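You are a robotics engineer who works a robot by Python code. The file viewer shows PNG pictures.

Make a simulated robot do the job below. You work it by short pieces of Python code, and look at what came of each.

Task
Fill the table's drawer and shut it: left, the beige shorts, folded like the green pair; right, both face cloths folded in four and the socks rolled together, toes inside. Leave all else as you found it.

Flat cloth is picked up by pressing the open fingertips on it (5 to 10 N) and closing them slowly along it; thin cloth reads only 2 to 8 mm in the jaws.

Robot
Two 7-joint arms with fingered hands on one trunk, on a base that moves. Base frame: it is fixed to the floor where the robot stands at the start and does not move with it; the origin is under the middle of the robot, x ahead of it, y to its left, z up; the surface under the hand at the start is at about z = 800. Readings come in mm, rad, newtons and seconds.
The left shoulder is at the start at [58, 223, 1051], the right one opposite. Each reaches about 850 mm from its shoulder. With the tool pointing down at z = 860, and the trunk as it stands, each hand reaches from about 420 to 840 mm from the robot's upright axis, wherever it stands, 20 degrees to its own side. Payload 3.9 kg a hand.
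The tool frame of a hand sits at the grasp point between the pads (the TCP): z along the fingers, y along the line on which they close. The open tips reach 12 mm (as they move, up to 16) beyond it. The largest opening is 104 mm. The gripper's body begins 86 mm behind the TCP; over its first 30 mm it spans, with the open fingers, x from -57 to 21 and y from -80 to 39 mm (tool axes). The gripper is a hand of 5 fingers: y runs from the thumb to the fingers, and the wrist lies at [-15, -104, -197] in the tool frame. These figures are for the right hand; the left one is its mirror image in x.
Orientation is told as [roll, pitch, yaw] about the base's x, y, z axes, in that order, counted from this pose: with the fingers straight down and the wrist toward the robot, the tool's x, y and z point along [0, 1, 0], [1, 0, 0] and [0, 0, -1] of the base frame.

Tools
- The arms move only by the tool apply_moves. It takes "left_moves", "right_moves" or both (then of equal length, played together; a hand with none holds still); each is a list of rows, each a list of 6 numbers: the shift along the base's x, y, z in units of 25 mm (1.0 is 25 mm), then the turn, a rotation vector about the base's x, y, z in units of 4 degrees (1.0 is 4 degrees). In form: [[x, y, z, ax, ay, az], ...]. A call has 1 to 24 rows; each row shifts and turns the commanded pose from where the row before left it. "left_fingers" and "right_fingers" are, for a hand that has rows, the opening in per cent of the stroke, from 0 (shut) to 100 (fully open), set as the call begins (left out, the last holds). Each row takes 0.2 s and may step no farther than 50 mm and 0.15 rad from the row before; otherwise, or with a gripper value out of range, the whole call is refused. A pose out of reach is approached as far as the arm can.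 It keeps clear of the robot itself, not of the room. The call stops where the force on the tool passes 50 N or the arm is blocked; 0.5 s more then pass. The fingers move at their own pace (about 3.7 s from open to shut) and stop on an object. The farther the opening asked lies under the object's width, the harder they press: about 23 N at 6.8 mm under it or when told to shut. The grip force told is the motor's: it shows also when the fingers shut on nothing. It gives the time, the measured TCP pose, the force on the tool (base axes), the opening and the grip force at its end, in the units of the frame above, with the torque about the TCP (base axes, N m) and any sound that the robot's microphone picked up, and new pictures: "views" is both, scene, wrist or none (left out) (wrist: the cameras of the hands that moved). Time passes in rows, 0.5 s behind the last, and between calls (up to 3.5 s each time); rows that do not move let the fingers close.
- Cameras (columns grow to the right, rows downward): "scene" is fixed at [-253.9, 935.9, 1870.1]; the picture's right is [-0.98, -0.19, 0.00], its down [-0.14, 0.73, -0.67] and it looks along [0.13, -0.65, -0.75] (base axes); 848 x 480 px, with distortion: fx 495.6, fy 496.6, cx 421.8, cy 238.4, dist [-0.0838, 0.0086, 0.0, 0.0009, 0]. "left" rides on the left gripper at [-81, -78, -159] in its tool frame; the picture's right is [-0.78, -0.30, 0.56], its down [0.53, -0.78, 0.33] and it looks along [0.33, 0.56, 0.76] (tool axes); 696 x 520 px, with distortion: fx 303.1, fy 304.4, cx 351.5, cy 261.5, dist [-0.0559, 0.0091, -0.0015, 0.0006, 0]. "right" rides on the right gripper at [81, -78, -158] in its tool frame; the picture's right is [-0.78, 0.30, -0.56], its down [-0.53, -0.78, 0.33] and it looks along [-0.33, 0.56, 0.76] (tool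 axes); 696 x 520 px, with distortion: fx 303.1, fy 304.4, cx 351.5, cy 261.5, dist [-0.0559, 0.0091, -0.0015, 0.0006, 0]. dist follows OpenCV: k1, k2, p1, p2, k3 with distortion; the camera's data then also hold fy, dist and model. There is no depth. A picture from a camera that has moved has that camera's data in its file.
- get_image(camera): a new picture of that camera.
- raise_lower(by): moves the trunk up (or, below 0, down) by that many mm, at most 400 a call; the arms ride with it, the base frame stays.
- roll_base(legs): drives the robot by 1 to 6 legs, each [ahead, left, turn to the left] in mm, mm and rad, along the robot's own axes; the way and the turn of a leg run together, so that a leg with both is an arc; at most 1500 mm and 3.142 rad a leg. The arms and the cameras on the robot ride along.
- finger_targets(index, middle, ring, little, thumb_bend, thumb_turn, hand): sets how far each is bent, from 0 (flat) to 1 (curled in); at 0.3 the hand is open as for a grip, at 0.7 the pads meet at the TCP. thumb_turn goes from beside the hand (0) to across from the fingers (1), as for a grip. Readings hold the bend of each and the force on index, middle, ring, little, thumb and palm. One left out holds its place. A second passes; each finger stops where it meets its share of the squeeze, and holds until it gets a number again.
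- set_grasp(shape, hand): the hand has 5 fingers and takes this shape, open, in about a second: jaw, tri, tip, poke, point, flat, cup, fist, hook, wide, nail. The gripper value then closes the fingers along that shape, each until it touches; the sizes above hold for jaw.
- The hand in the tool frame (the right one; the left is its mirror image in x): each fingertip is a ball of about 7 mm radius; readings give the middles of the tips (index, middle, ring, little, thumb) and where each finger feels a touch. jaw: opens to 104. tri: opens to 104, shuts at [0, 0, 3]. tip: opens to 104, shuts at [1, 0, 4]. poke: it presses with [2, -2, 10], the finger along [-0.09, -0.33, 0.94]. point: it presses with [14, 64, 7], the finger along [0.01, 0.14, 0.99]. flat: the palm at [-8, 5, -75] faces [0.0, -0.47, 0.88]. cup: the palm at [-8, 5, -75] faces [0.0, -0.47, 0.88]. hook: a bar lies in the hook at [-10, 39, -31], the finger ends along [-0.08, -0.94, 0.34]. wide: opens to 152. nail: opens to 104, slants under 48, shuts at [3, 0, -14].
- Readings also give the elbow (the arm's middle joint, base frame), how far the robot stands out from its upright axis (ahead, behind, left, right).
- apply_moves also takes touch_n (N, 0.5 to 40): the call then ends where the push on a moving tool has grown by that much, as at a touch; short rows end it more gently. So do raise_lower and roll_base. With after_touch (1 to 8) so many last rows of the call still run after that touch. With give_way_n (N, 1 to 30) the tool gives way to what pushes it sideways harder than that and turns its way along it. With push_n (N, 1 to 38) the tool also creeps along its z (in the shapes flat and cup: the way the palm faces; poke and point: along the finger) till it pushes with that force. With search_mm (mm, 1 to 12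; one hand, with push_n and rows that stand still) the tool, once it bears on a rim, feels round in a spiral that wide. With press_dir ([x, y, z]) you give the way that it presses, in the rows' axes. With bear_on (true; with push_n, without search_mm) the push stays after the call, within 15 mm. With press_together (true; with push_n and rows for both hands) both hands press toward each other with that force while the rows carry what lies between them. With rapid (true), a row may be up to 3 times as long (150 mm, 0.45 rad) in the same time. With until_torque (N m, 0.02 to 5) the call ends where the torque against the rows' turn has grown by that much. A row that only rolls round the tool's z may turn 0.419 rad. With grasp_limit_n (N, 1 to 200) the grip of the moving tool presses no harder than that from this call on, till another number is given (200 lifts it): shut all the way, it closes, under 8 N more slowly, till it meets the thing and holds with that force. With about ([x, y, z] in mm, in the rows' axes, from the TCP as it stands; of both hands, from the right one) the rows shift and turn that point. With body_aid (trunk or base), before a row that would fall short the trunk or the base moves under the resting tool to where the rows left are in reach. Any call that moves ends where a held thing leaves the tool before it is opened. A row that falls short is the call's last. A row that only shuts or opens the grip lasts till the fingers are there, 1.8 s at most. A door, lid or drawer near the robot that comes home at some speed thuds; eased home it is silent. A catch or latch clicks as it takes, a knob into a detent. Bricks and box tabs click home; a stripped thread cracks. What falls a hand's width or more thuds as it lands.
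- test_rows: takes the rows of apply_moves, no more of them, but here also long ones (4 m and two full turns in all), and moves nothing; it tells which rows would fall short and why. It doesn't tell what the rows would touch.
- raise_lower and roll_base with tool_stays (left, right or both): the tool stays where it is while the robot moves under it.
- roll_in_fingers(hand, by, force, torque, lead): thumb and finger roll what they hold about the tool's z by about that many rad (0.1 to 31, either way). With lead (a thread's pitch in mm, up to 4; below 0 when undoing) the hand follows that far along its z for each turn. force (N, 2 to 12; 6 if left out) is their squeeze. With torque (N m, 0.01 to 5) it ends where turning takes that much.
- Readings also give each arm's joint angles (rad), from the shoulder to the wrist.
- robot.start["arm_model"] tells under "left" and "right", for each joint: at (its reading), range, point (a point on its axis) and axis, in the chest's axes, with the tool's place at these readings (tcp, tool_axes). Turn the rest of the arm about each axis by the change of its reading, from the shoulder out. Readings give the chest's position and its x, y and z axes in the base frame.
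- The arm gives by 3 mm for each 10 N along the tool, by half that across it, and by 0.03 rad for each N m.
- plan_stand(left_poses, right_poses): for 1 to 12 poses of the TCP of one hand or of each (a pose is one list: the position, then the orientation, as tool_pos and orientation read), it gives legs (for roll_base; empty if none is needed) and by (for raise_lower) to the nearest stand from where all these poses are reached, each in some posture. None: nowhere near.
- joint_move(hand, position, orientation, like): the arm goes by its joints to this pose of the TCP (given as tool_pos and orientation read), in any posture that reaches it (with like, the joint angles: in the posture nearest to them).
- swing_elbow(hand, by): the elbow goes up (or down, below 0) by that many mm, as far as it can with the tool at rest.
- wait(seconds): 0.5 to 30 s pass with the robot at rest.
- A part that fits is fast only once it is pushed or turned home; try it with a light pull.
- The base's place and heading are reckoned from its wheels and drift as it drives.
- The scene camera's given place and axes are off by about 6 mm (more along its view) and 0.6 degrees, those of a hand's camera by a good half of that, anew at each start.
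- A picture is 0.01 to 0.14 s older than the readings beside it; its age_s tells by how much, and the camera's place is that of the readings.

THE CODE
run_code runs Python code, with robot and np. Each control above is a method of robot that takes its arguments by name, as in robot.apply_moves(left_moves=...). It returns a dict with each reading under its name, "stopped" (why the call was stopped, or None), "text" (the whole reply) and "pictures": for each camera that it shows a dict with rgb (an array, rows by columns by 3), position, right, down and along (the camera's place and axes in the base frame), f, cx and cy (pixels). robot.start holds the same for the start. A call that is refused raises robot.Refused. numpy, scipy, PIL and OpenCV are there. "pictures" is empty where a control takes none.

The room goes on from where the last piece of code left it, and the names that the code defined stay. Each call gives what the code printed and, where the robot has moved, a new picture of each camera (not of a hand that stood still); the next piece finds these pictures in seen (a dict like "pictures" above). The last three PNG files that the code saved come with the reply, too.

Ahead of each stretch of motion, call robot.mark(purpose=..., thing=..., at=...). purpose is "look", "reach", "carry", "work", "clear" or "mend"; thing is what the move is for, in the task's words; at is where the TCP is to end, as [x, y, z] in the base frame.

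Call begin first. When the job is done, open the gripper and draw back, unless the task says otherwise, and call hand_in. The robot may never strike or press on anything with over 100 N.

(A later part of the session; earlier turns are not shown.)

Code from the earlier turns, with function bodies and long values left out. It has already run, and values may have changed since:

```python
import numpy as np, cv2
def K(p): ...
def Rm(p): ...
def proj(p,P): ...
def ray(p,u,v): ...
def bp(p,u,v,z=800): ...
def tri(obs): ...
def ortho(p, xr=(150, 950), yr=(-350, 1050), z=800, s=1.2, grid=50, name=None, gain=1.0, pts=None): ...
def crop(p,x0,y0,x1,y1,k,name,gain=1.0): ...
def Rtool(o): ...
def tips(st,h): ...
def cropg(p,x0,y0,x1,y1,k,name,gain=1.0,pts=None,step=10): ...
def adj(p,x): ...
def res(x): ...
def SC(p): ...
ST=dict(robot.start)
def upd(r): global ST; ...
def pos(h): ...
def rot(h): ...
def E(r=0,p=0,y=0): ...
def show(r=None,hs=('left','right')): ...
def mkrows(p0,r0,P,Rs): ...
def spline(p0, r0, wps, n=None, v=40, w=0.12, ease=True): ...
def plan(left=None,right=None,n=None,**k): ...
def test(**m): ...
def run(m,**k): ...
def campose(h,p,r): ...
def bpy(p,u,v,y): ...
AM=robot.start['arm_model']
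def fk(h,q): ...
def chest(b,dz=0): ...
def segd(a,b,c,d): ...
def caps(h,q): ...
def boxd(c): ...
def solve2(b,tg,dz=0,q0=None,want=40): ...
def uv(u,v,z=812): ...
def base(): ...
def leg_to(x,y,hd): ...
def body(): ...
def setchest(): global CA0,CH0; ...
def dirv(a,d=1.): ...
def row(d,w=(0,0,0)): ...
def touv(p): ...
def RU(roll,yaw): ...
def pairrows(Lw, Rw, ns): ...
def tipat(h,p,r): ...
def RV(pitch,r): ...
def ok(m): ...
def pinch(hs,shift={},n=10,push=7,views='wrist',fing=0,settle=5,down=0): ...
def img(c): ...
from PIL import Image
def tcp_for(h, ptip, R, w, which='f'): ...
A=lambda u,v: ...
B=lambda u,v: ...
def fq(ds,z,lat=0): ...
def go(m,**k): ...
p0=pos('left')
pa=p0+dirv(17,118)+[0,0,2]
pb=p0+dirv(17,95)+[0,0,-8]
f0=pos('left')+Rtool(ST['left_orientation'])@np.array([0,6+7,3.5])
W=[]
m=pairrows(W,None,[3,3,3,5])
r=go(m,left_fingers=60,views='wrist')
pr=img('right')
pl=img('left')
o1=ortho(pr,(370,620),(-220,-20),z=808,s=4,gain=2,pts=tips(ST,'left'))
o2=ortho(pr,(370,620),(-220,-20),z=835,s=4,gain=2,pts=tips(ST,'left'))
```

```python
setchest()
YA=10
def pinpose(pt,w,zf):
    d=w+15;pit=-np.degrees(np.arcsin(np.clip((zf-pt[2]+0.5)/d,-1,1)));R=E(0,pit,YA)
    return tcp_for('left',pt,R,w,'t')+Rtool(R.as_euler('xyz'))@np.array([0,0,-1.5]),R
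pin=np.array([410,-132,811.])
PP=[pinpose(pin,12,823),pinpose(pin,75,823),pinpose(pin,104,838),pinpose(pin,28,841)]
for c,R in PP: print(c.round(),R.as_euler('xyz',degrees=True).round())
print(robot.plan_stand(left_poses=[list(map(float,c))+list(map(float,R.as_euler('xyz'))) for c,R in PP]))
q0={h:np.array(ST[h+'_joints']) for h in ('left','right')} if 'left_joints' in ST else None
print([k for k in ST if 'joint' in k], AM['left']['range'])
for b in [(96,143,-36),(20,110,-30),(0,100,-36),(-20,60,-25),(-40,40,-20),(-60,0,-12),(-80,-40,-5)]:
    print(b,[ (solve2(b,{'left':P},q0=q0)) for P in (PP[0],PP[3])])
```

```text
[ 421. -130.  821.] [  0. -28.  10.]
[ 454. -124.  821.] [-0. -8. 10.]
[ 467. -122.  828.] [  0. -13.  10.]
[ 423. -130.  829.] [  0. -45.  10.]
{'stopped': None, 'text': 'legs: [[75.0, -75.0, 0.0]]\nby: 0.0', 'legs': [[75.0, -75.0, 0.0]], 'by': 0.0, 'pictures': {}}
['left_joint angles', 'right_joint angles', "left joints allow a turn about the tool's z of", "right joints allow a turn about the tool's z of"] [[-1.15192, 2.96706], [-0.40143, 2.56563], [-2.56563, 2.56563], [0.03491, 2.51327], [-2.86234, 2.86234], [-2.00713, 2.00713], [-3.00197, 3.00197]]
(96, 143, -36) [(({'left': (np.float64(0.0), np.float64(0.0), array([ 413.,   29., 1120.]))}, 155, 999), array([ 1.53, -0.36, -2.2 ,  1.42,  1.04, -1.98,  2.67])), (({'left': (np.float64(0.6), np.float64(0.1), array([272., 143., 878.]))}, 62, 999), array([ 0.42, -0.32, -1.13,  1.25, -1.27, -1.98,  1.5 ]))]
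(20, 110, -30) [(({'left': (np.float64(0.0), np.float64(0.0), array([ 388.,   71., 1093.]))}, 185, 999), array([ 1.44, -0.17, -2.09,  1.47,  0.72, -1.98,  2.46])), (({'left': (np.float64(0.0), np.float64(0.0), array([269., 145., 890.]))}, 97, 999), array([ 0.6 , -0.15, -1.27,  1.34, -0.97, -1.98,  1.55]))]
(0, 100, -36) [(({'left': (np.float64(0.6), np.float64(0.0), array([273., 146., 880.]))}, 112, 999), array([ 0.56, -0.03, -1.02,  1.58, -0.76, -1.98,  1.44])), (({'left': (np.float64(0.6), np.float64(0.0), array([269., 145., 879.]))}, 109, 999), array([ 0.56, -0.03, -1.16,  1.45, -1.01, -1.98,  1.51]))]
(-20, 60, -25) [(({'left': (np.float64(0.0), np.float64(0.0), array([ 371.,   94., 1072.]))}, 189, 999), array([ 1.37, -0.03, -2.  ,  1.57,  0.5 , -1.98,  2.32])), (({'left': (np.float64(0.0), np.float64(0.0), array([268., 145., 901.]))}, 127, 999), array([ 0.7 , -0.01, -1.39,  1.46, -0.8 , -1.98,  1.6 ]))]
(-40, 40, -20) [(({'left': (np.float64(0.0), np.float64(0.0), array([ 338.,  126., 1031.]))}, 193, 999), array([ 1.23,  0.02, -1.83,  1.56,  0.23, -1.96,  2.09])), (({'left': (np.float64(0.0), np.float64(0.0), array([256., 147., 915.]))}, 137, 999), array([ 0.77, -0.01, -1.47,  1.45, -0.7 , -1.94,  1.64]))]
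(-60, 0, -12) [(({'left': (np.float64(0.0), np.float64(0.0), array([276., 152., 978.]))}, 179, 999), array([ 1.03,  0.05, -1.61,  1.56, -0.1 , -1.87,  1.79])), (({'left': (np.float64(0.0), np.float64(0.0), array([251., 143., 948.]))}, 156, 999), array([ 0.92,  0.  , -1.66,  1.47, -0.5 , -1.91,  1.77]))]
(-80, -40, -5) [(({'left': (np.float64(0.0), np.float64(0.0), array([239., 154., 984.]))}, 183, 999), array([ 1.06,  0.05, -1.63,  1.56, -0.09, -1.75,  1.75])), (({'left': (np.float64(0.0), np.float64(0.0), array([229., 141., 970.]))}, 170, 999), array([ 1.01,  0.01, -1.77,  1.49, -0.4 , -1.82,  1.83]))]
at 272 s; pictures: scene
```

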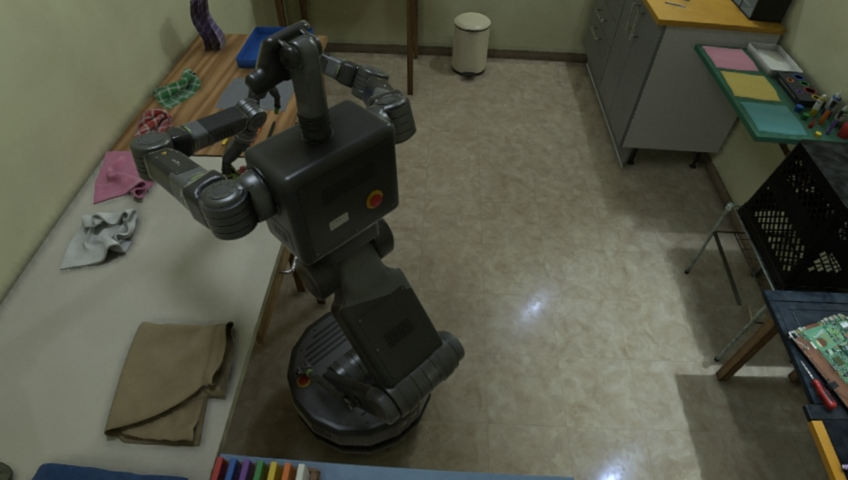

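```python
q0={h:np.array(ST[h+'_joint angles']) for h in ('left','right')};print(q0)
Rt=(pos('right'),rot('right'))
for b,dz in [((-30,10,-14),0),((-40,-20,-12),0),((-20,-30,-20),0),((0,-30,-22),0),((-30,10,-14),-60)]:
    print(b,dz)
    for P in ((pos('left'),rot('left')),PP[0],PP[2],PP[3]):
        e,x=solve2(b,{'left':P,'right':Rt},dz=dz,q0=q0);print('  ',{h:(float(v[0]),v[2].tolist()) for h,v in e[0].items()},e[1:],x)
```

```text
{'left': array([ 1.527,  0.159, -1.73 ,  1.55 ,  1.166, -1.702,  2.334]), 'right': array([ 1.281,  0.536, -0.974,  1.121,  1.669, -1.456, -1.018])}
(-30, 10, -14) 0
   {'left': (0.0, [362.0, 168.0, 1083.0]), 'right': (0.0, [128.0, -451.0, 1035.0])} (237, 47) [ 1.38  0.14 -1.5   1.36  0.9  -1.63  1.74  1.08  0.64 -0.72  1.38  1.41
 -1.41 -0.63]
   {'left': (0.0, [338.0, 122.0, 1042.0]), 'right': (0.0, [129.0, -450.0, 1034.0])} (166, 146) [ 1.27 -0.02 -1.91  1.61  0.26 -1.94  2.13  1.08  0.64 -0.72  1.38  1.4
 -1.41 -0.63]
   {'left': (0.0, [346.0, 167.0, 1035.0]), 'right': (0.0, [129.0, -449.0, 1032.0])} (214, 85) [ 1.23  0.12 -1.63  1.57  0.35 -1.75  1.86  1.08  0.63 -0.7   1.38  1.4
 -1.42 -0.63]
   {'left': (0.0, [314.0, 35.0, 1109.0]), 'right': (0.0, [131.0, -443.0, 1025.0])} (153, 172) [ 1.5  -0.32 -2.39  1.52  0.59 -1.98  2.56  1.05  0.61 -0.65  1.38  1.36
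 -1.46 -0.63]
(-40, -20, -12) 0
   {'left': (0.0, [344.0, 165.0, 1069.0]), 'right': (0.0, [135.0, -470.0, 1026.0])} (239, 47) [ 1.33  0.18 -1.43  1.39  0.84 -1.65  1.67  1.06  0.62 -0.69  1.42  1.35
 -1.42 -0.55]
   {'left': (0.0, [327.0, 128.0, 1036.0]), 'right': (0.0, [134.0, -475.0, 1032.0])} (166, 146) [ 1.25  0.05 -1.89  1.68  0.19 -1.92  2.08  1.08  0.64 -0.74  1.42  1.38
 -1.39 -0.55]
   {'left': (0.0, [343.0, 161.0, 1065.0]), 'right': (0.0, [132.0, -480.0, 1041.0])} (222, 85) [ 1.33  0.16 -1.75  1.61  0.45 -1.67  1.94  1.11  0.67 -0.79  1.42  1.42
 -1.35 -0.54]
   {'left': (0.0, [313.0, 34.0, 1110.0]), 'right': (0.0, [135.0, -470.0, 1026.0])} (153, 172) [ 1.51 -0.26 -2.39  1.59  0.52 -1.98  2.56  1.06  0.62 -0.69  1.42  1.35
 -1.42 -0.55]
(-20, -30, -20) 0
   {'left': (0.0, [394.0, 173.0, 1069.0]), 'right': (0.0, [132.0, -473.0, 1036.0])} (252, 47) [ 1.31  0.4  -1.44  1.64  0.86 -1.72  1.82  1.14  0.49 -0.83  1.38  1.38
 -1.38 -0.56]
   {'left': (0.0, [385.0, 72.0, 1094.0]), 'right': (0.0, [132.0, -472.0, 1034.0])} (150, 146) [ 1.45  0.09 -2.12  1.84  0.5  -1.98  2.44  1.14  0.49 -0.82  1.38  1.37
 -1.39 -0.56]
   {'left': (0.0, [391.0, 155.0, 1060.0]), 'right': (0.0, [130.0, -482.0, 1049.0])} (213, 85) [ 1.31  0.34 -1.74  1.81  0.44 -1.8   2.04  1.19  0.52 -0.93  1.38  1.44
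 -1.32 -0.55]
   {'left': (1.4, [336.0, -33.0, 1145.0]), 'right': (0.0, [132.0, -472.0, 1035.0])} (140, 171) [ 1.62 -0.29 -2.54  1.74  0.82 -1.98  2.84  1.14  0.49 -0.83  1.38  1.37
 -1.38 -0.56]
(0, -30, -22) 0
   {'left': (0.0, [422.0, 173.0, 1071.0]), 'right': (0.0, [133.0, -482.0, 1039.0])} (247, 47) [ 1.32  0.45 -1.46  1.74  0.89 -1.75  1.91  1.16  0.51 -0.89  1.44  1.41
 -1.35 -0.53]
   {'left': (0.0, [405.0, 38.0, 1118.0]), 'right': (0.0, [135.0, -476.0, 1029.0])} (133, 146) [ 1.53  0.02 -2.22  1.89  0.66 -1.98  2.62  1.12  0.48 -0.82  1.44  1.37
 -1.4  -0.54]
   {'left': (0.0, [421.0, 143.0, 1069.0]), 'right': (0.0, [131.0, -490.0, 1052.0])} (201, 85) [ 1.34  0.35 -1.8   1.89  0.48 -1.85  2.14  1.2   0.54 -0.97  1.44  1.47
 -1.3  -0.52]
   {'left': (5.8, [351.0, -52.0, 1154.0]), 'right': (0.0, [135.0, -475.0, 1029.0])} (126, 165) [ 1.65 -0.31 -2.54  1.79  0.92 -1.98  2.91  1.12  0.48 -0.82  1.44  1.37
 -1.4  -0.54]
(-30, 10, -14) -60
   {'left': (0.0, [365.0, 167.0, 1035.0]), 'right': (0.0, [144.0, -449.0, 997.0])} (239, 47) [ 1.41  0.13 -1.36  1.39  0.89 -1.78  1.68  1.18  0.62 -0.67  1.37  1.41
 -1.53 -0.57]
   {'left': (0.0, [354.0, 115.0, 1045.0]), 'right': (0.0, [143.0, -451.0, 1000.0])} (163, 146) [ 1.47 -0.03 -1.92  1.73  0.47 -1.98  2.19  1.19  0.63 -0.69  1.37  1.43
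 -1.52 -0.57]
   {'left': (0.0, [367.0, 161.0, 1052.0]), 'right': (0.0, [138.0, -460.0, 1013.0])} (225, 85) [ 1.48  0.12 -1.74  1.65  0.61 -1.76  1.97  1.24  0.67 -0.79  1.37  1.49
 -1.46 -0.56]
   {'left': (0.0, [316.0, 31.0, 1111.0]), 'right': (0.0, [144.0, -448.0, 996.0])} (140, 172) [ 1.7  -0.33 -2.34  1.66  0.73 -1.98  2.58  1.18  0.62 -0.67  1.37  1.41
 -1.54 -0.57]
at 272 s; pictures: none, as the robot has not moved
```

```python
for b,dz in [((-100,0,-8),0),((-130,0,-8),0),((-110,-40,-4),0),((-110,-80,0),0)]:
    print(b,dz);q=q0
    for P in ((pos('left'),rot('left')),PP[0],PP[2],PP[3]):
        e,x=solve2(b,{'left':P,'right':Rt},dz=dz,q0=q);q={'left':x[:7],'right':x[7:]};print('  ',{h:(float(v[0]),v[2].tolist()) for h,v in e[0].items()},e[1:],x.tolist())
```

```text
(-100, 0, -8) 0
   {'left': (0.0, [262.0, 131.0, 1079.0]), 'right': (0.0, [123.0, -429.0, 1044.0])} (214, 47) [1.36, -0.07, -1.39, 0.91, 0.81, -1.49, 1.41, 1.14, 0.59, -0.67, 1.15, 1.35, -1.41, -0.71]
   {'left': (0.0, [228.0, 153.0, 989.0]), 'right': (0.0, [125.0, -423.0, 1038.0])} (187, 146) [1.07, -0.02, -1.6, 1.4, -0.07, -1.71, 1.75, 1.12, 0.56, -0.61, 1.15, 1.3, -1.45, -0.72]
   {'left': (0.0, [246.0, 160.0, 1018.0]), 'right': (0.0, [125.0, -423.0, 1038.0])} (204, 85) [1.16, 0.01, -1.46, 1.27, 0.23, -1.53, 1.6, 1.12, 0.56, -0.61, 1.15, 1.3, -1.45, -0.72]
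   {'left': (0.0, [218.0, 139.0, 980.0]), 'right': (0.0, [125.0, -423.0, 1038.0])} (176, 172) [1.04, -0.07, -1.76, 1.33, -0.34, -1.79, 1.86, 1.12, 0.56, -0.61, 1.15, 1.3, -1.45, -0.72]
(-130, 0, -8) 0
   {'left': (0.0, [226.0, 105.0, 1089.0]), 'right': (0.0, [118.0, -408.0, 1062.0])} (207, 47) [1.38, -0.15, -1.37, 0.68, 0.82, -1.4, 1.29, 1.23, 0.5, -0.71, 0.94, 1.35, -1.39, -0.8]
   {'left': (0.0, [202.0, 150.0, 997.0]), 'right': (0.0, [120.0, -400.0, 1053.0])} (190, 146) [1.1, -0.03, -1.59, 1.31, -0.05, -1.62, 1.74, 1.2, 0.47, -0.61, 0.94, 1.26, -1.44, -0.81]
   {'left': (0.0, [218.0, 151.0, 1026.0]), 'right': (0.0, [120.0, -400.0, 1053.0])} (204, 85) [1.19, -0.02, -1.45, 1.14, 0.25, -1.44, 1.56, 1.2, 0.47, -0.61, 0.94, 1.26, -1.44, -0.81]
   {'left': (0.0, [192.0, 136.0, 986.0]), 'right': (0.0, [120.0, -400.0, 1053.0])} (179, 172) [1.07, -0.07, -1.74, 1.24, -0.32, -1.7, 1.87, 1.2, 0.47, -0.61, 0.94, 1.26, -1.44, -0.81]
(-110, -40, -4) 0
   {'left': (0.0, [243.0, 119.0, 1082.0]), 'right': (0.0, [129.0, -467.0, 1041.0])} (215, 47) [1.37, -0.06, -1.4, 0.91, 0.83, -1.45, 1.35, 1.11, 0.64, -0.7, 1.25, 1.34, -1.37, -0.59]
   {'left': (0.0, [208.0, 152.0, 988.0]), 'right': (0.0, [131.0, -460.0, 1033.0])} (188, 146) [1.07, 0.03, -1.6, 1.46, -0.09, -1.65, 1.72, 1.08, 0.61, -0.62, 1.25, 1.29, -1.41, -0.6]
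   {'left': (0.0, [224.0, 154.0, 1018.0]), 'right': (0.0, [131.0, -460.0, 1033.0])} (208, 85) [1.16, 0.04, -1.46, 1.3, 0.23, -1.48, 1.55, 1.08, 0.61, -0.62, 1.25, 1.29, -1.41, -0.6]
   {'left': (0.0, [199.0, 139.0, 977.0]), 'right': (0.0, [131.0, -460.0, 1033.0])} (177, 172) [1.04, -0.01, -1.75, 1.39, -0.38, -1.73, 1.84, 1.08, 0.61, -0.62, 1.25, 1.29, -1.41, -0.6]
(-110, -80, 0) 0
   {'left': (0.0, [230.0, 110.0, 1077.0]), 'right': (0.0, [142.0, -504.0, 1033.0])} (216, 47) [1.35, -0.04, -1.38, 0.96, 0.82, -1.45, 1.29, 1.05, 0.7, -0.67, 1.39, 1.31, -1.36, -0.45]
   {'left': (0.0, [198.0, 149.0, 996.0]), 'right': (0.0, [142.0, -501.0, 1029.0])} (194, 146) [1.1, 0.08, -1.65, 1.53, -0.06, -1.61, 1.73, 1.04, 0.68, -0.64, 1.39, 1.29, -1.37, -0.46]
   {'left': (0.0, [209.0, 149.0, 1016.0]), 'right': (0.0, [143.0, -500.0, 1028.0])} (211, 85) [1.16, 0.08, -1.46, 1.35, 0.23, -1.44, 1.51, 1.03, 0.68, -0.64, 1.39, 1.28, -1.38, -0.46]
   {'left': (0.0, [185.0, 139.0, 974.0]), 'right': (0.0, [143.0, -500.0, 1028.0])} (178, 172) [1.03, 0.05, -1.75, 1.47, -0.42, -1.68, 1.82, 1.03, 0.68, -0.64, 1.39, 1.28, -1.38, -0.46]
at 272 s; pictures: none, as the robot has not moved
```

```python
p=pos('left');pa=np.array([440,-128,882.])
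robot.mark(purpose='reach',thing='socks',at=[421,-130,821])
m=pairrows([(p+[-2,0,20],E(0,10,16)),(pa,E(0,0,12))],None,[2,4])
go(m,left_fingers=50)
r=upd(robot.roll_base(legs=[leg_to(-100,0,-8)],tool_stays='both'));show(r);print(base())
pr=img('right');pl=img('left')
o1=ortho(pl,(370,620),(-220,-20),z=808,s=4,gain=2,pts=tips(ST,'left'))
o2=ortho(pr,(370,620),(-220,-20),z=808,s=4,gain=2,pts=tips(ST,'left'))
Image.fromarray(np.hstack([o1,o2])).save('a.png')
```

```text
left pos [443.8, -119.4, 881.4] ori [ 0.1  0.3 13.1] F [0.1, 0.1, 0.1] w 51.2 g 0.0 ff [0.1, 0.1, 0.0, 0.0, 0.0, 0.0] elb [279.0, 162.0, 1155.0]
right pos [476.3, -312.0, 935.1] ori [ 0.2 -0.1 50.8] F [-0.1, -0.3, 0.3] w 37.8 g 0.1 ff [0.0, 0.0, 0.0, 0.0, 0.0, 0.0] elb [126.0, -444.0, 1074.0]
[-94.6    -3.2    -0.127]
at 280 s; pictures: scene, right, left, a.png
```

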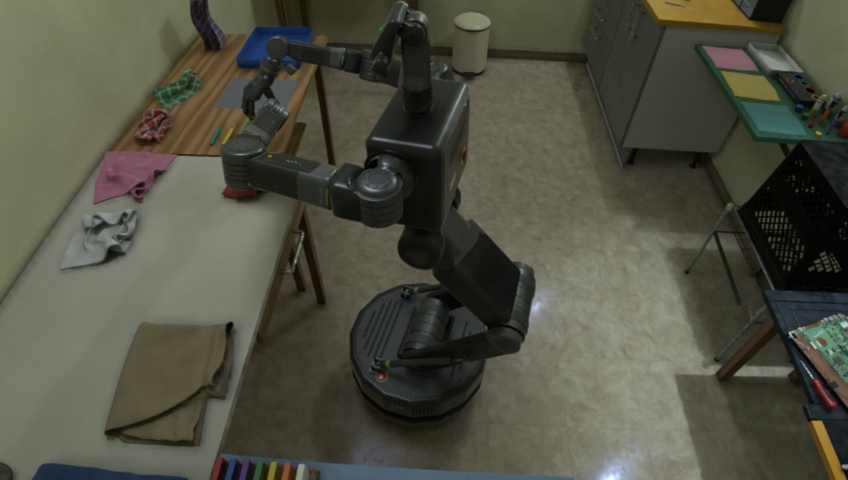

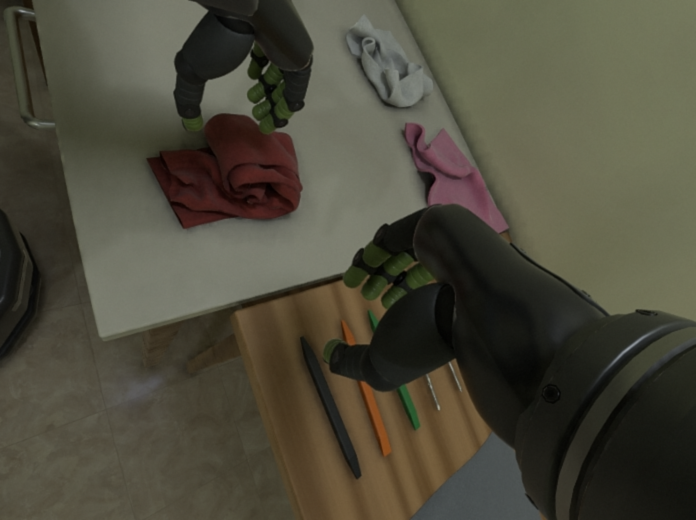

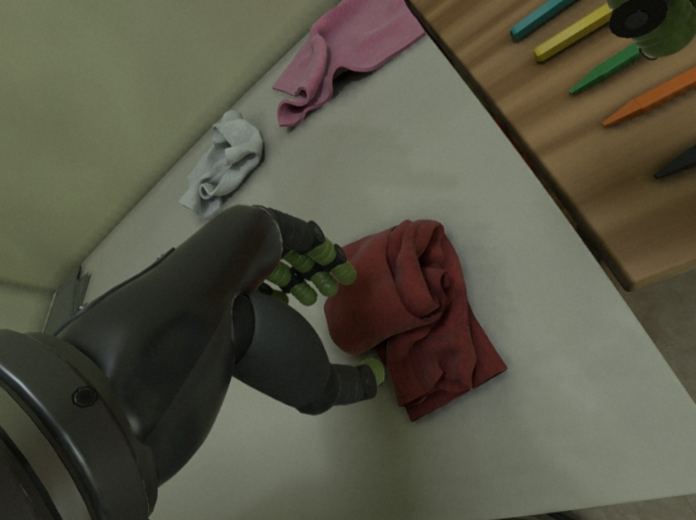

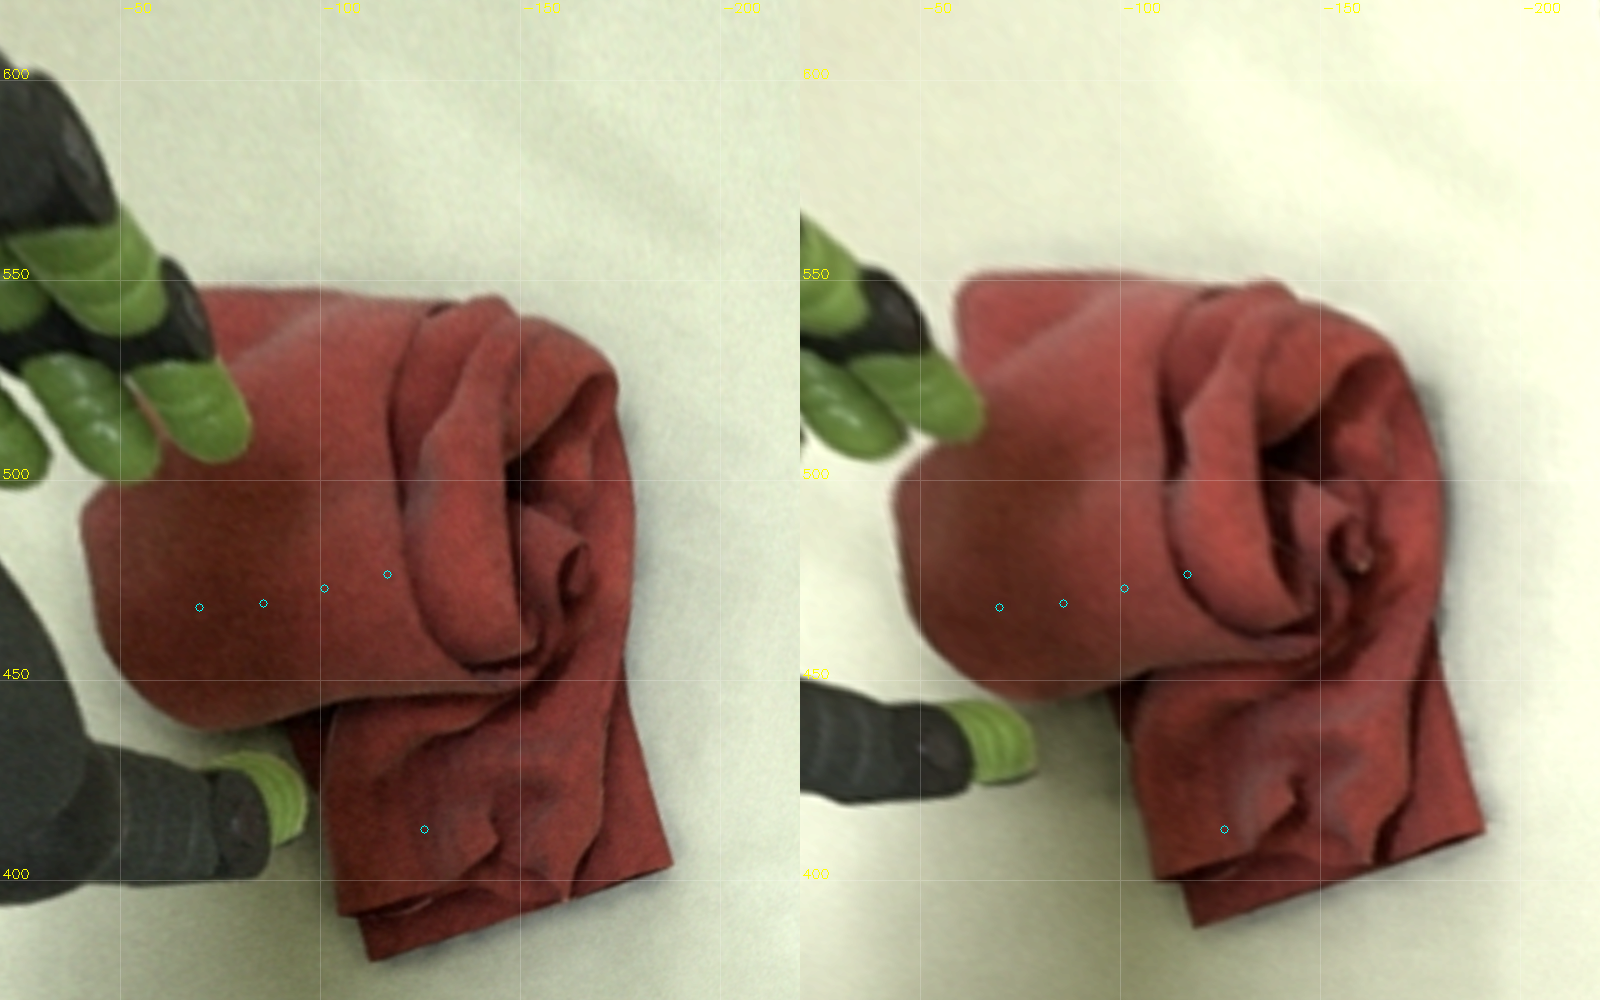

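```python
YA=5;pin=np.array([407,-126,810.5])
c,R=pinpose(pin,12,823);print(c,R.as_euler('xyz',degrees=True))
m=pairrows([(c+[-3,0,26],E(0,-22,6)),(c,R),(c,R)],None,[5,4,1])
robot.mark(purpose='reach',thing='socks',at=[float(x) for x in c])
r=go(m,left_fingers=13,views='wrist');show(r,['left']);print(tips(ST,'left').round(1))
pr=img('right');pl=img('left')
crop(pr,110,50,370,270,4,'a.png',1.8)
```

```text
[ 417.54492262 -125.07743881  820.30833767] [-3.97569335e-16 -2.87822047e+01  5.00000000e+00]
left pos [417.4, -124.8, 821.6] ori [  0.1 -28.5   4.8] F [-0.1, 0.0, 2.1] w 11.8 g 0.0 ff [0.1, 0.0, 0.0, 0.1, 0.1, 0.0] elb [262.0, 155.0, 1060.0]
[[ 432.4 -129.2  824.3]
 [ 431.1 -113.   824.9]
 [ 427.7  -97.1  828.4]
 [ 423.1  -81.6  840.6]
 [ 406.9 -126.   812.3]]
at 282 s; pictures: scene, left, a.png
```

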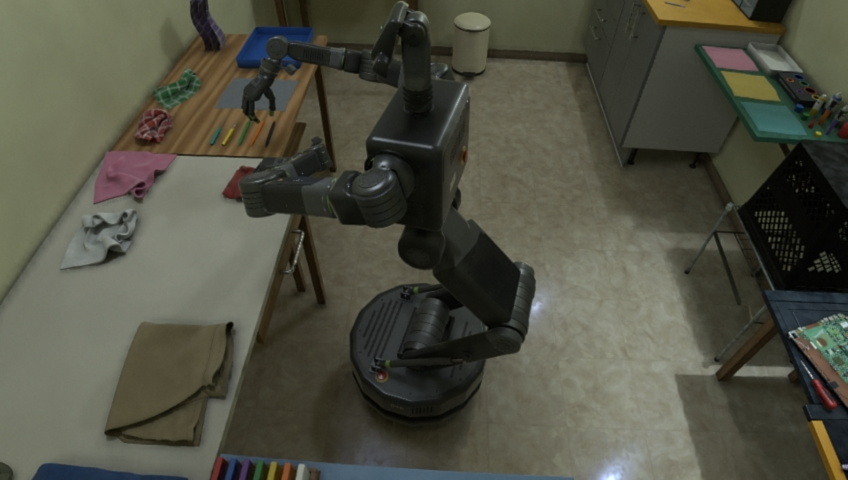

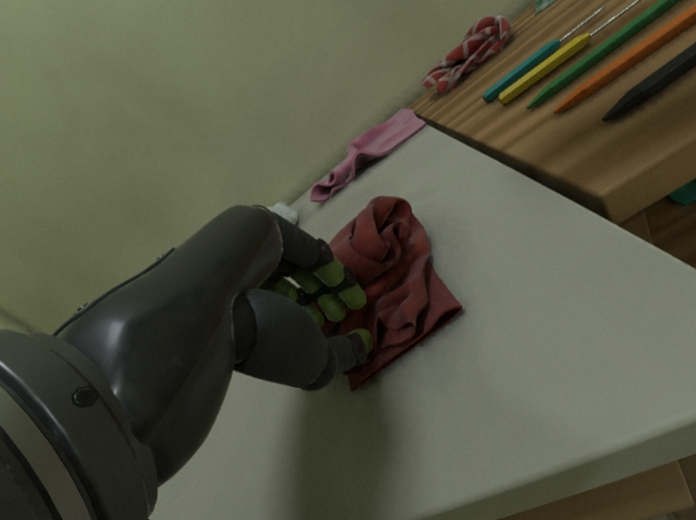

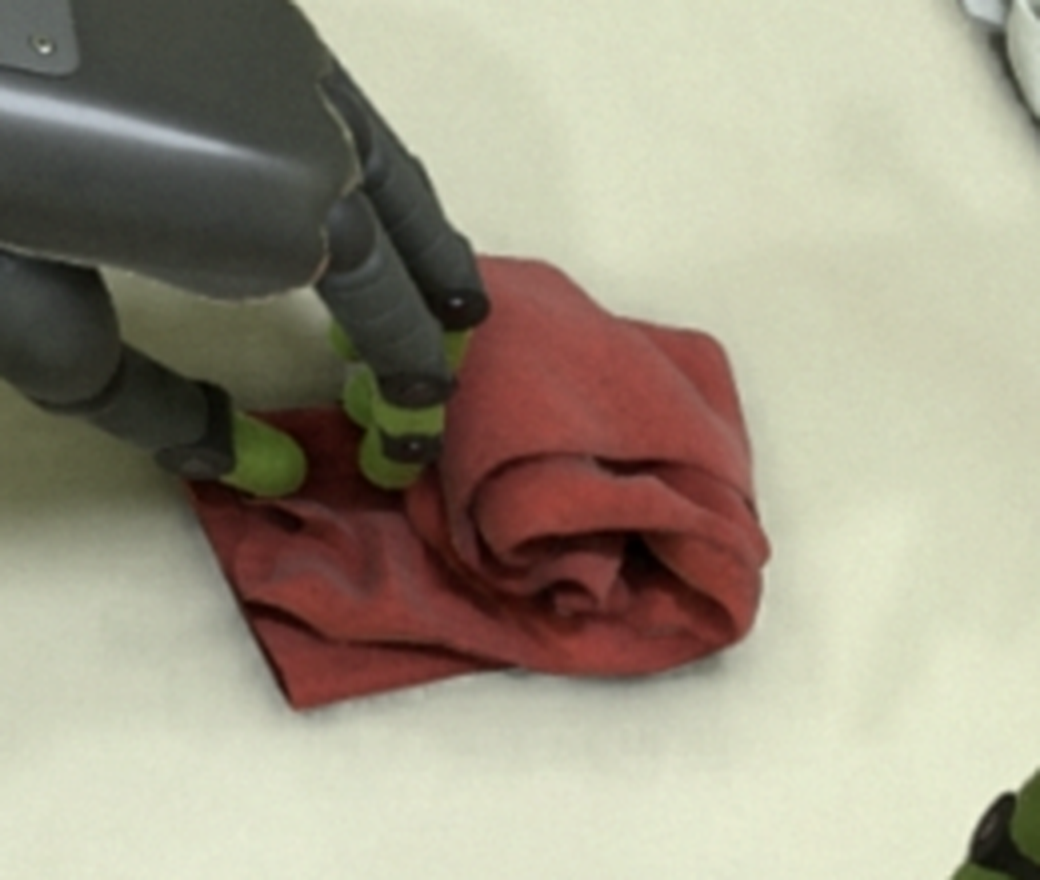

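```python
def pinrows(pin,w0,w1,zf0,zf1,rate=5.6,extra=1,zmid=None):
    n=int(np.ceil(abs(w1-w0)/rate));Wp=[]
    for i in range(1,n+1):
        w=w0+np.sign(w1-w0)*min(abs(w1-w0),rate*i);f=abs(w-w0)/abs(w1-w0)
        zf=zf0+(zf1-zf0)*f if zmid is None else float(np.interp(f,[0,.4,1],[zf0,zmid,zf1]))
        Wp.append(pinpose(pin,w,zf))
    Wp+= [Wp[-1]]*extra
    return {'left_moves':mkrows(pos('left'),rot('left'),np.array([w[0] for w in Wp]),[w[1] for w in Wp])},Wp
pin=tips(ST,'left')[4].copy();pin[2]=812.0
m,Wp=pinrows(pin,12,72,824.5,824)
robot.mark(purpose='work',thing='socks',at=[float(x) for x in Wp[-1][0]])
r=go(m,left_fingers=70,views='wrist');show(r,['left']);print(tips(ST,'left').round(1))
pr=img('right');pl=img('left')
crop(pr,130,50,390,270,4,'a.png',1.8);crop(pl,230,130,570,420,3,'b.png',2.3)
```

```text
left pos [449.7, -121.8, 820.7] ori [-0.1 -8.4  5.1] F [-0.6, 0.4, 1.1] w 71.3 g 0.0 ff [0.0, 0.0, 0.0, 0.0, 0.0, 0.0] elb [269.0, 174.0, 1076.0]
[[ 492.8 -123.3  824.3]
 [ 492.6 -106.7  823.5]
 [ 491.3  -90.6  826.5]
 [ 487.6  -75.4  841. ]
 [ 403.2 -126.4  812.8]]
at 285 s; pictures: scene, left, a.png, b.png
```

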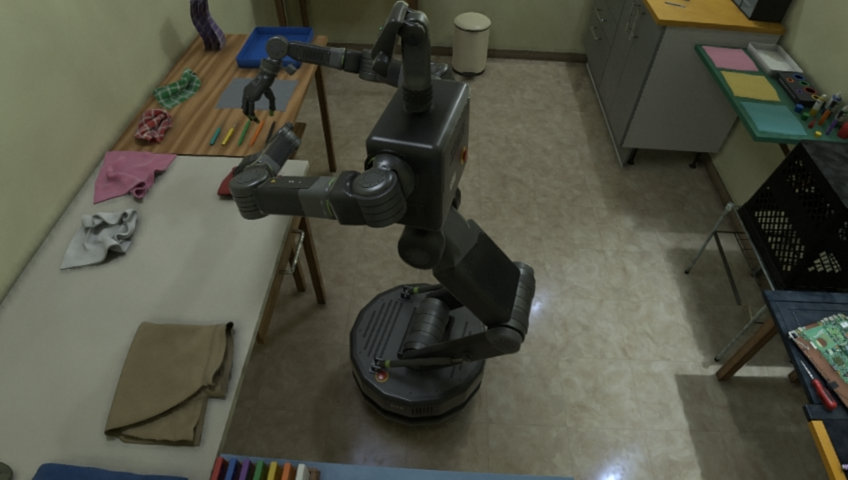

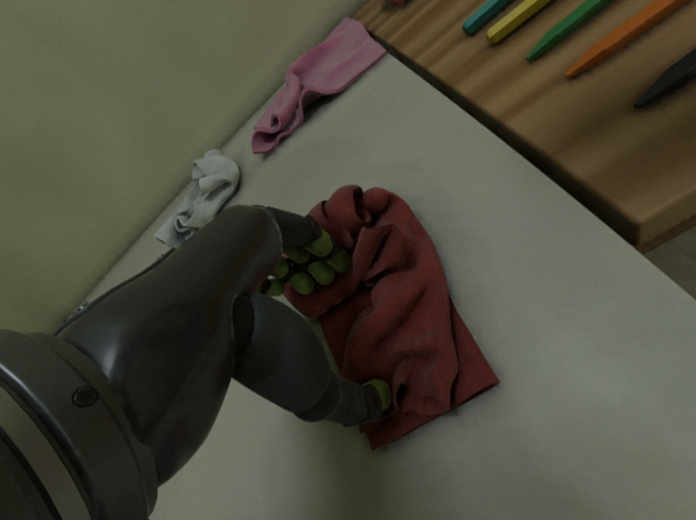

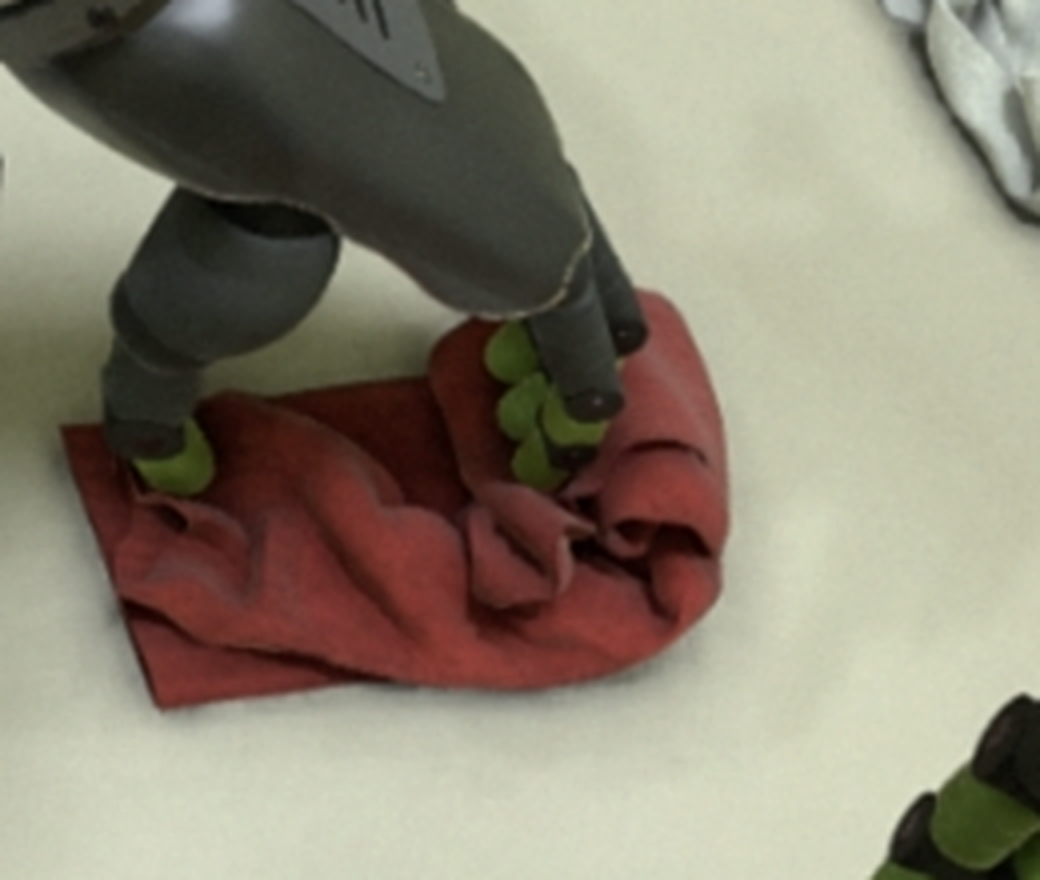

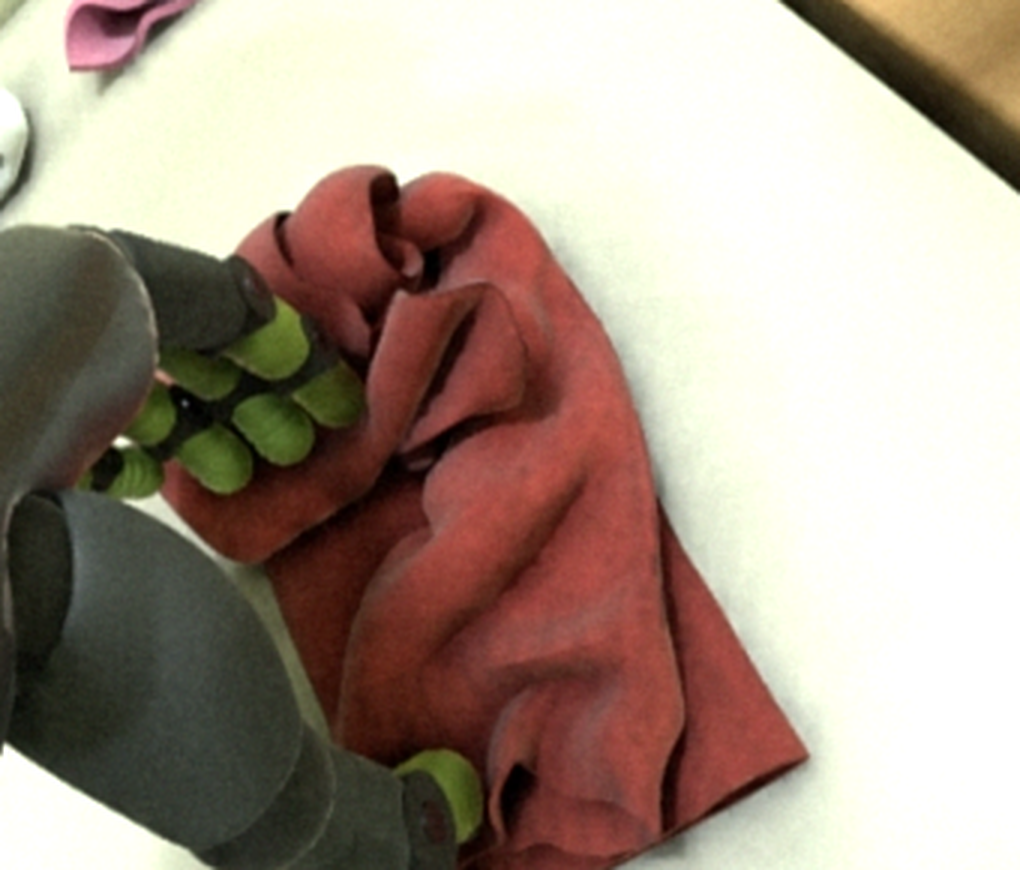

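```python
YA=8;pin=np.array([434,-128,812.])
c,R=pinpose(pin,104,838);print(c,R.as_euler('xyz',degrees=True))
p=pos('left')
m=pairrows([(p+[-5,0,30],E(0,-10,5)),(c+[-4,0,42],R)],None,[3,4])
robot.mark(purpose='reach',thing='socks',at=[float(x) for x in c])
r=go(m,left_fingers=100,views='wrist');show(r,['left']);print(tips(ST,'left').round(1))
pr=img('right');pl=img('left')
crop(pr,130,50,390,270,4,'a.png',1.8);crop(pl,270,180,610,470,3,'b.png',2.3)
o1=ortho(pl,(370,620),(-220,-20),z=825,s=4,gain=2,pts=tips(ST,'left'))
o2=ortho(pr,(370,620),(-220,-20),z=825,s=4,gain=2,pts=tips(ST,'left'))
Image.fromarray(np.hstack([o1,o2])).save('c.png')
```

```text
[ 491.15229113 -119.9677693   828.77345786] [-7.95138670e-16 -1.28670246e+01  8.00000000e+00]
left pos [487.1, -120.1, 871.0] ori [  0.2 -12.7   7.8] F [-0.3, 0.4, 0.3] w 99.0 g 0.0 ff [0.0, 0.1, 0.1, 0.0, 0.0, 0.1] elb [274.0, 167.0, 1101.0]
[[ 545.2 -118.   881. ]
 [ 543.5 -101.7  880.1]
 [ 541.3  -83.9  883.2]
 [ 531.8  -70.5  902.7]
 [ 430.6 -127.6  856.4]]
at 288 s; pictures: scene, left, a.png, b.png, c.png
```

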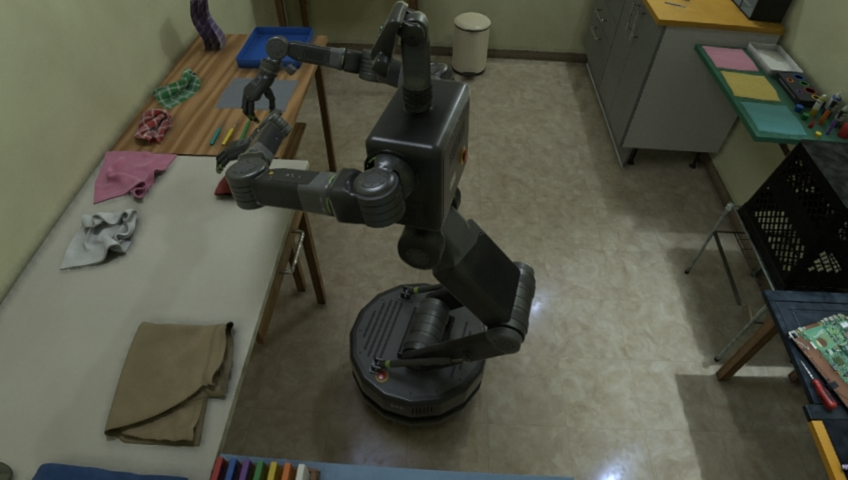

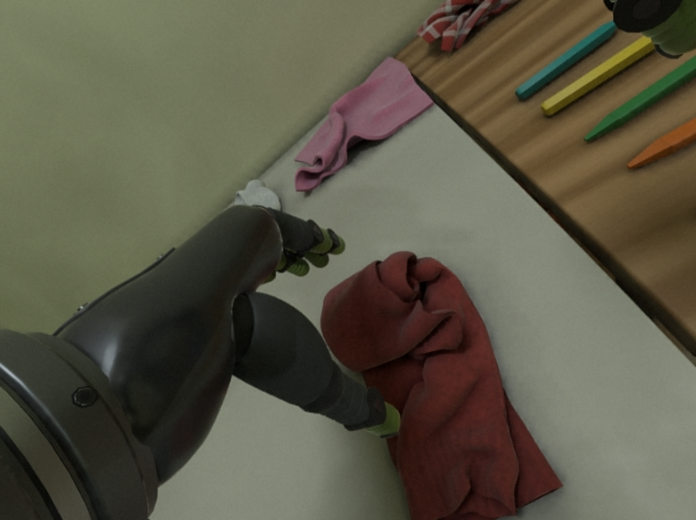

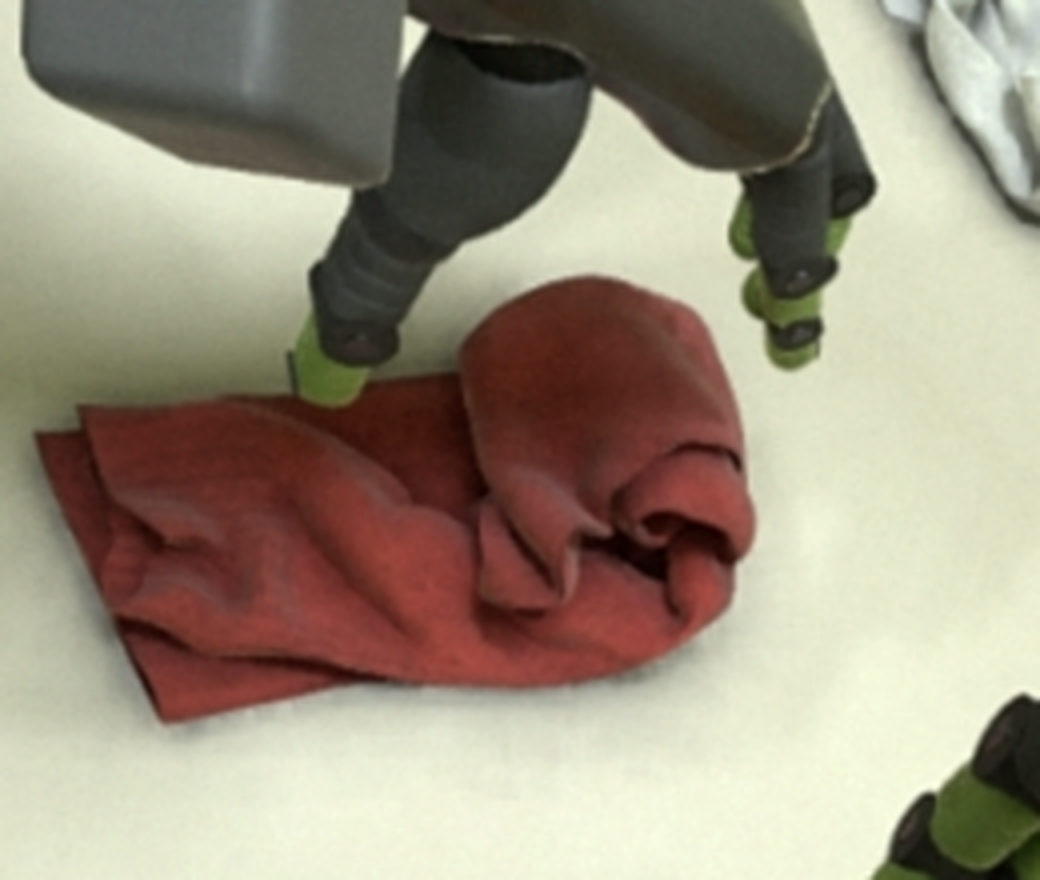

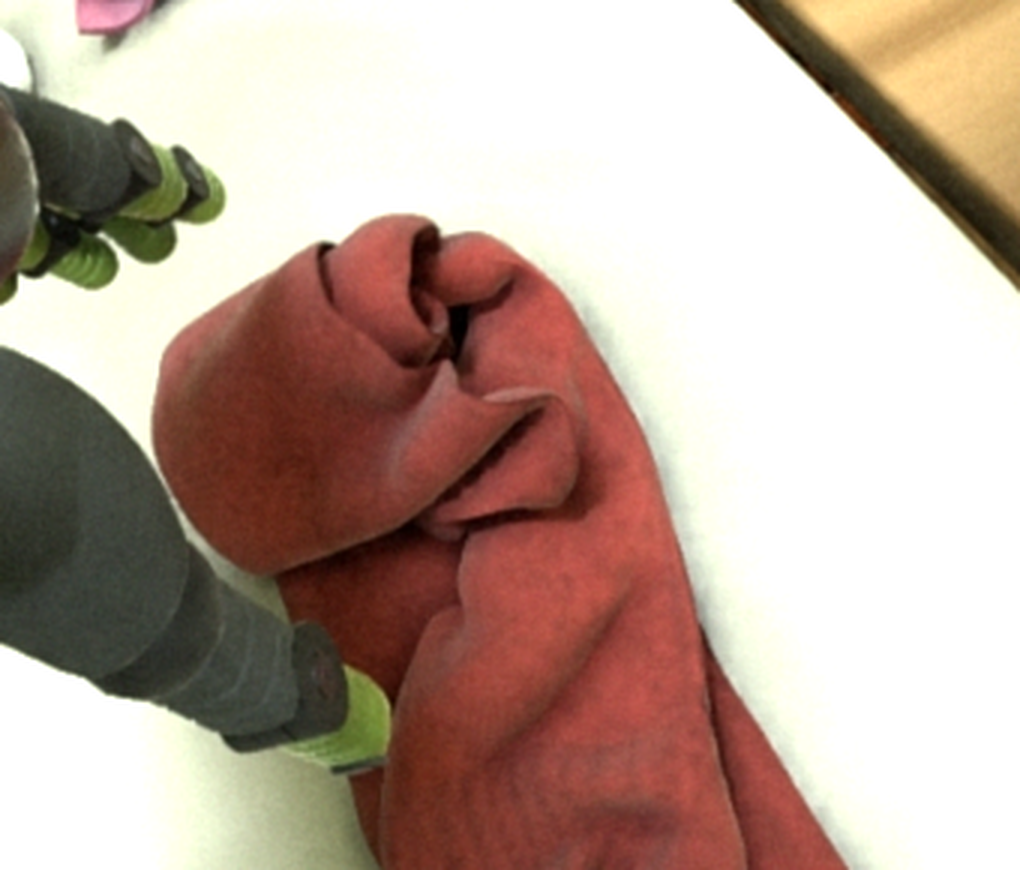

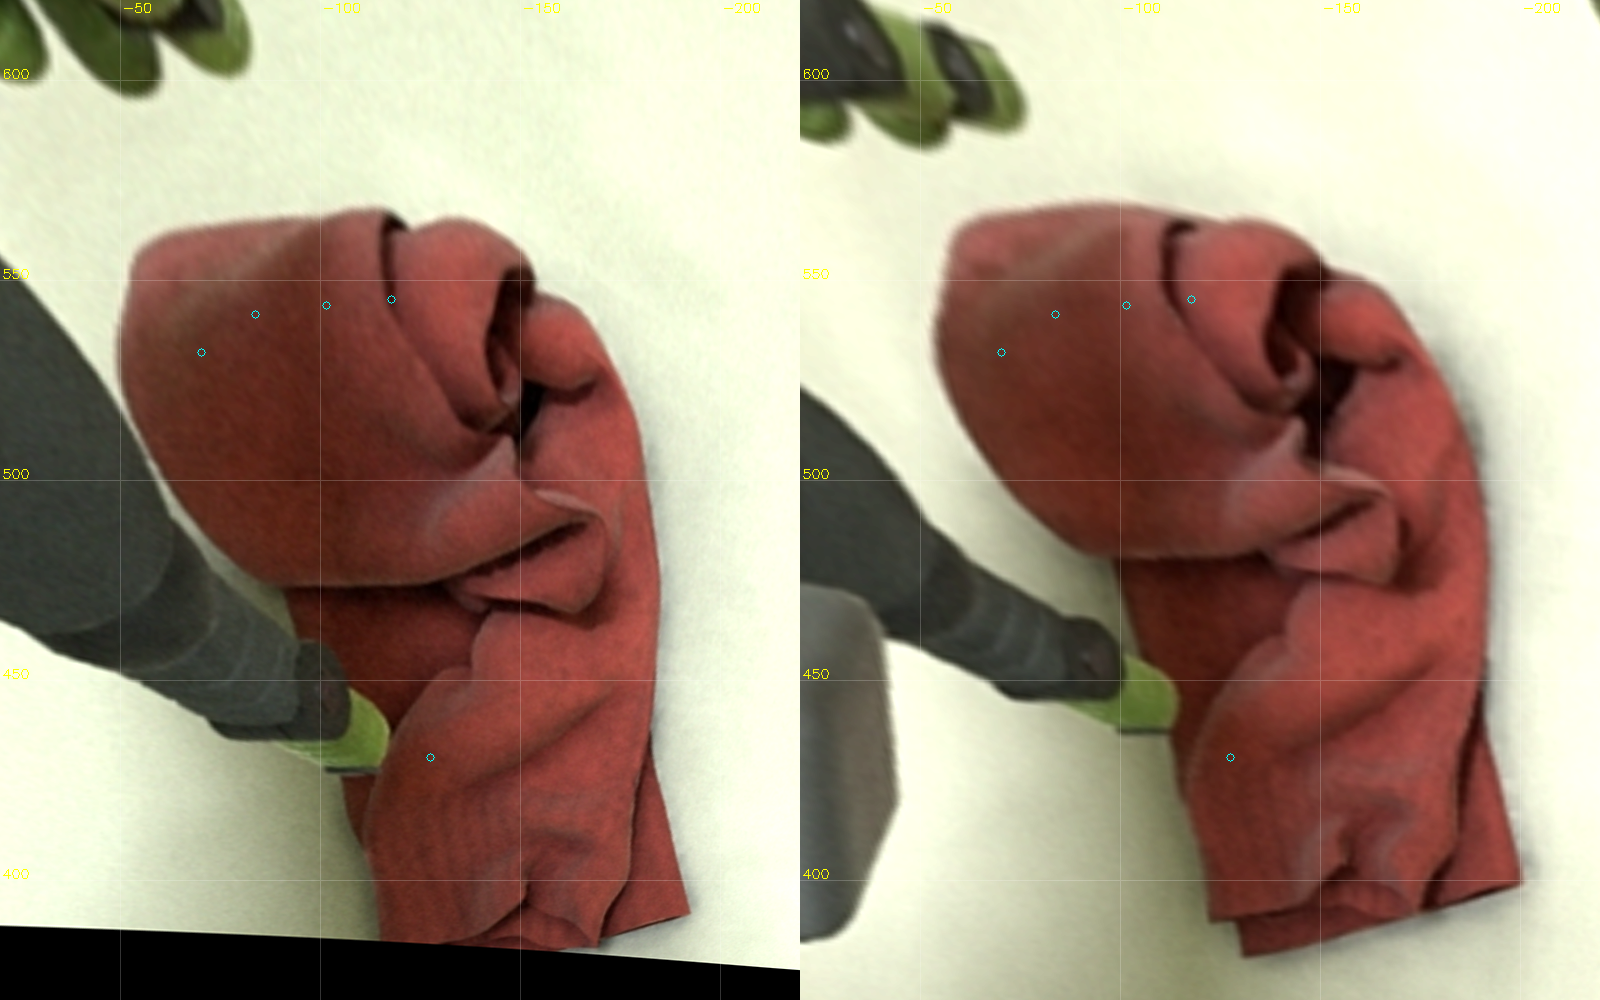

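```python
YA=8;pin=np.array([484,-126,816.])
c,R=pinpose(pin,82,833);print(c,R.as_euler('xyz',degrees=True))
m=pairrows([(c+[2,0,30],R),(c,R),(c,R)],None,[4,4,1])
robot.mark(purpose='reach',thing='socks',at=[float(x) for x in c])
r=go(m,left_fingers=80);show(r,['left']);print(tips(ST,'left').round(1))
pr=img('right');crop(pr,130,50,390,270,4,'c.png',1.8)
assert ST['left_wrist_force'][2]<8
pin=tips(ST,'left')[4].copy();pin[2]=816.
m,Wp=pinrows(pin,82,26,833,846,zmid=842)
robot.mark(purpose='work',thing='socks',at=[float(x) for x in Wp[-1][0]])
r=go(m,left_fingers=26,views='wrist');show(r,['left']);print(tips(ST,'left').round(1))
pr=img('right');pl=img('left')
crop(pr,130,50,390,270,4,'a.png',1.8);crop(pl,230,200,570,490,3,'b.png',2.3)
```

```text
[ 531.10162409 -119.38029843  828.2827749 ] [-7.95138670e-16 -1.03937802e+01  8.00000000e+00]
left pos [531.3, -119.0, 828.4] ori [  0.  -10.6   8.1] F [0.1, 0.3, 2.3] w 84.6 g 0.1 ff [0.1, 0.0, 0.1, 0.1, 0.0, 0.1] elb [263.0, 146.0, 1070.0]
[[ 581.  -118.1  833.7]
 [ 578.2 -101.2  834. ]
 [ 574.9  -86.   837.3]
 [ 570.4  -70.6  852.3]
 [ 483.4 -125.6  815.9]]
left pos [494.7, -124.7, 834.3] ori [ -0.3 -48.1   8.1] F [0.3, 0.2, 0.3] w 9.9 g 0.9 ff [0.0, 0.1, 0.1, 0.1, 0.1, 0.0] elb [221.0, 146.0, 980.0]
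[[ 504.8 -130.2  839.1]
 [ 502.5 -113.2  838.4]
 [ 494.   -96.6  837.9]
 [ 483.7  -82.1  846.2]
 [ 486.3 -125.9  819. ]]
at 292 s; pictures: scene, left, c.png, a.png, b.png
```

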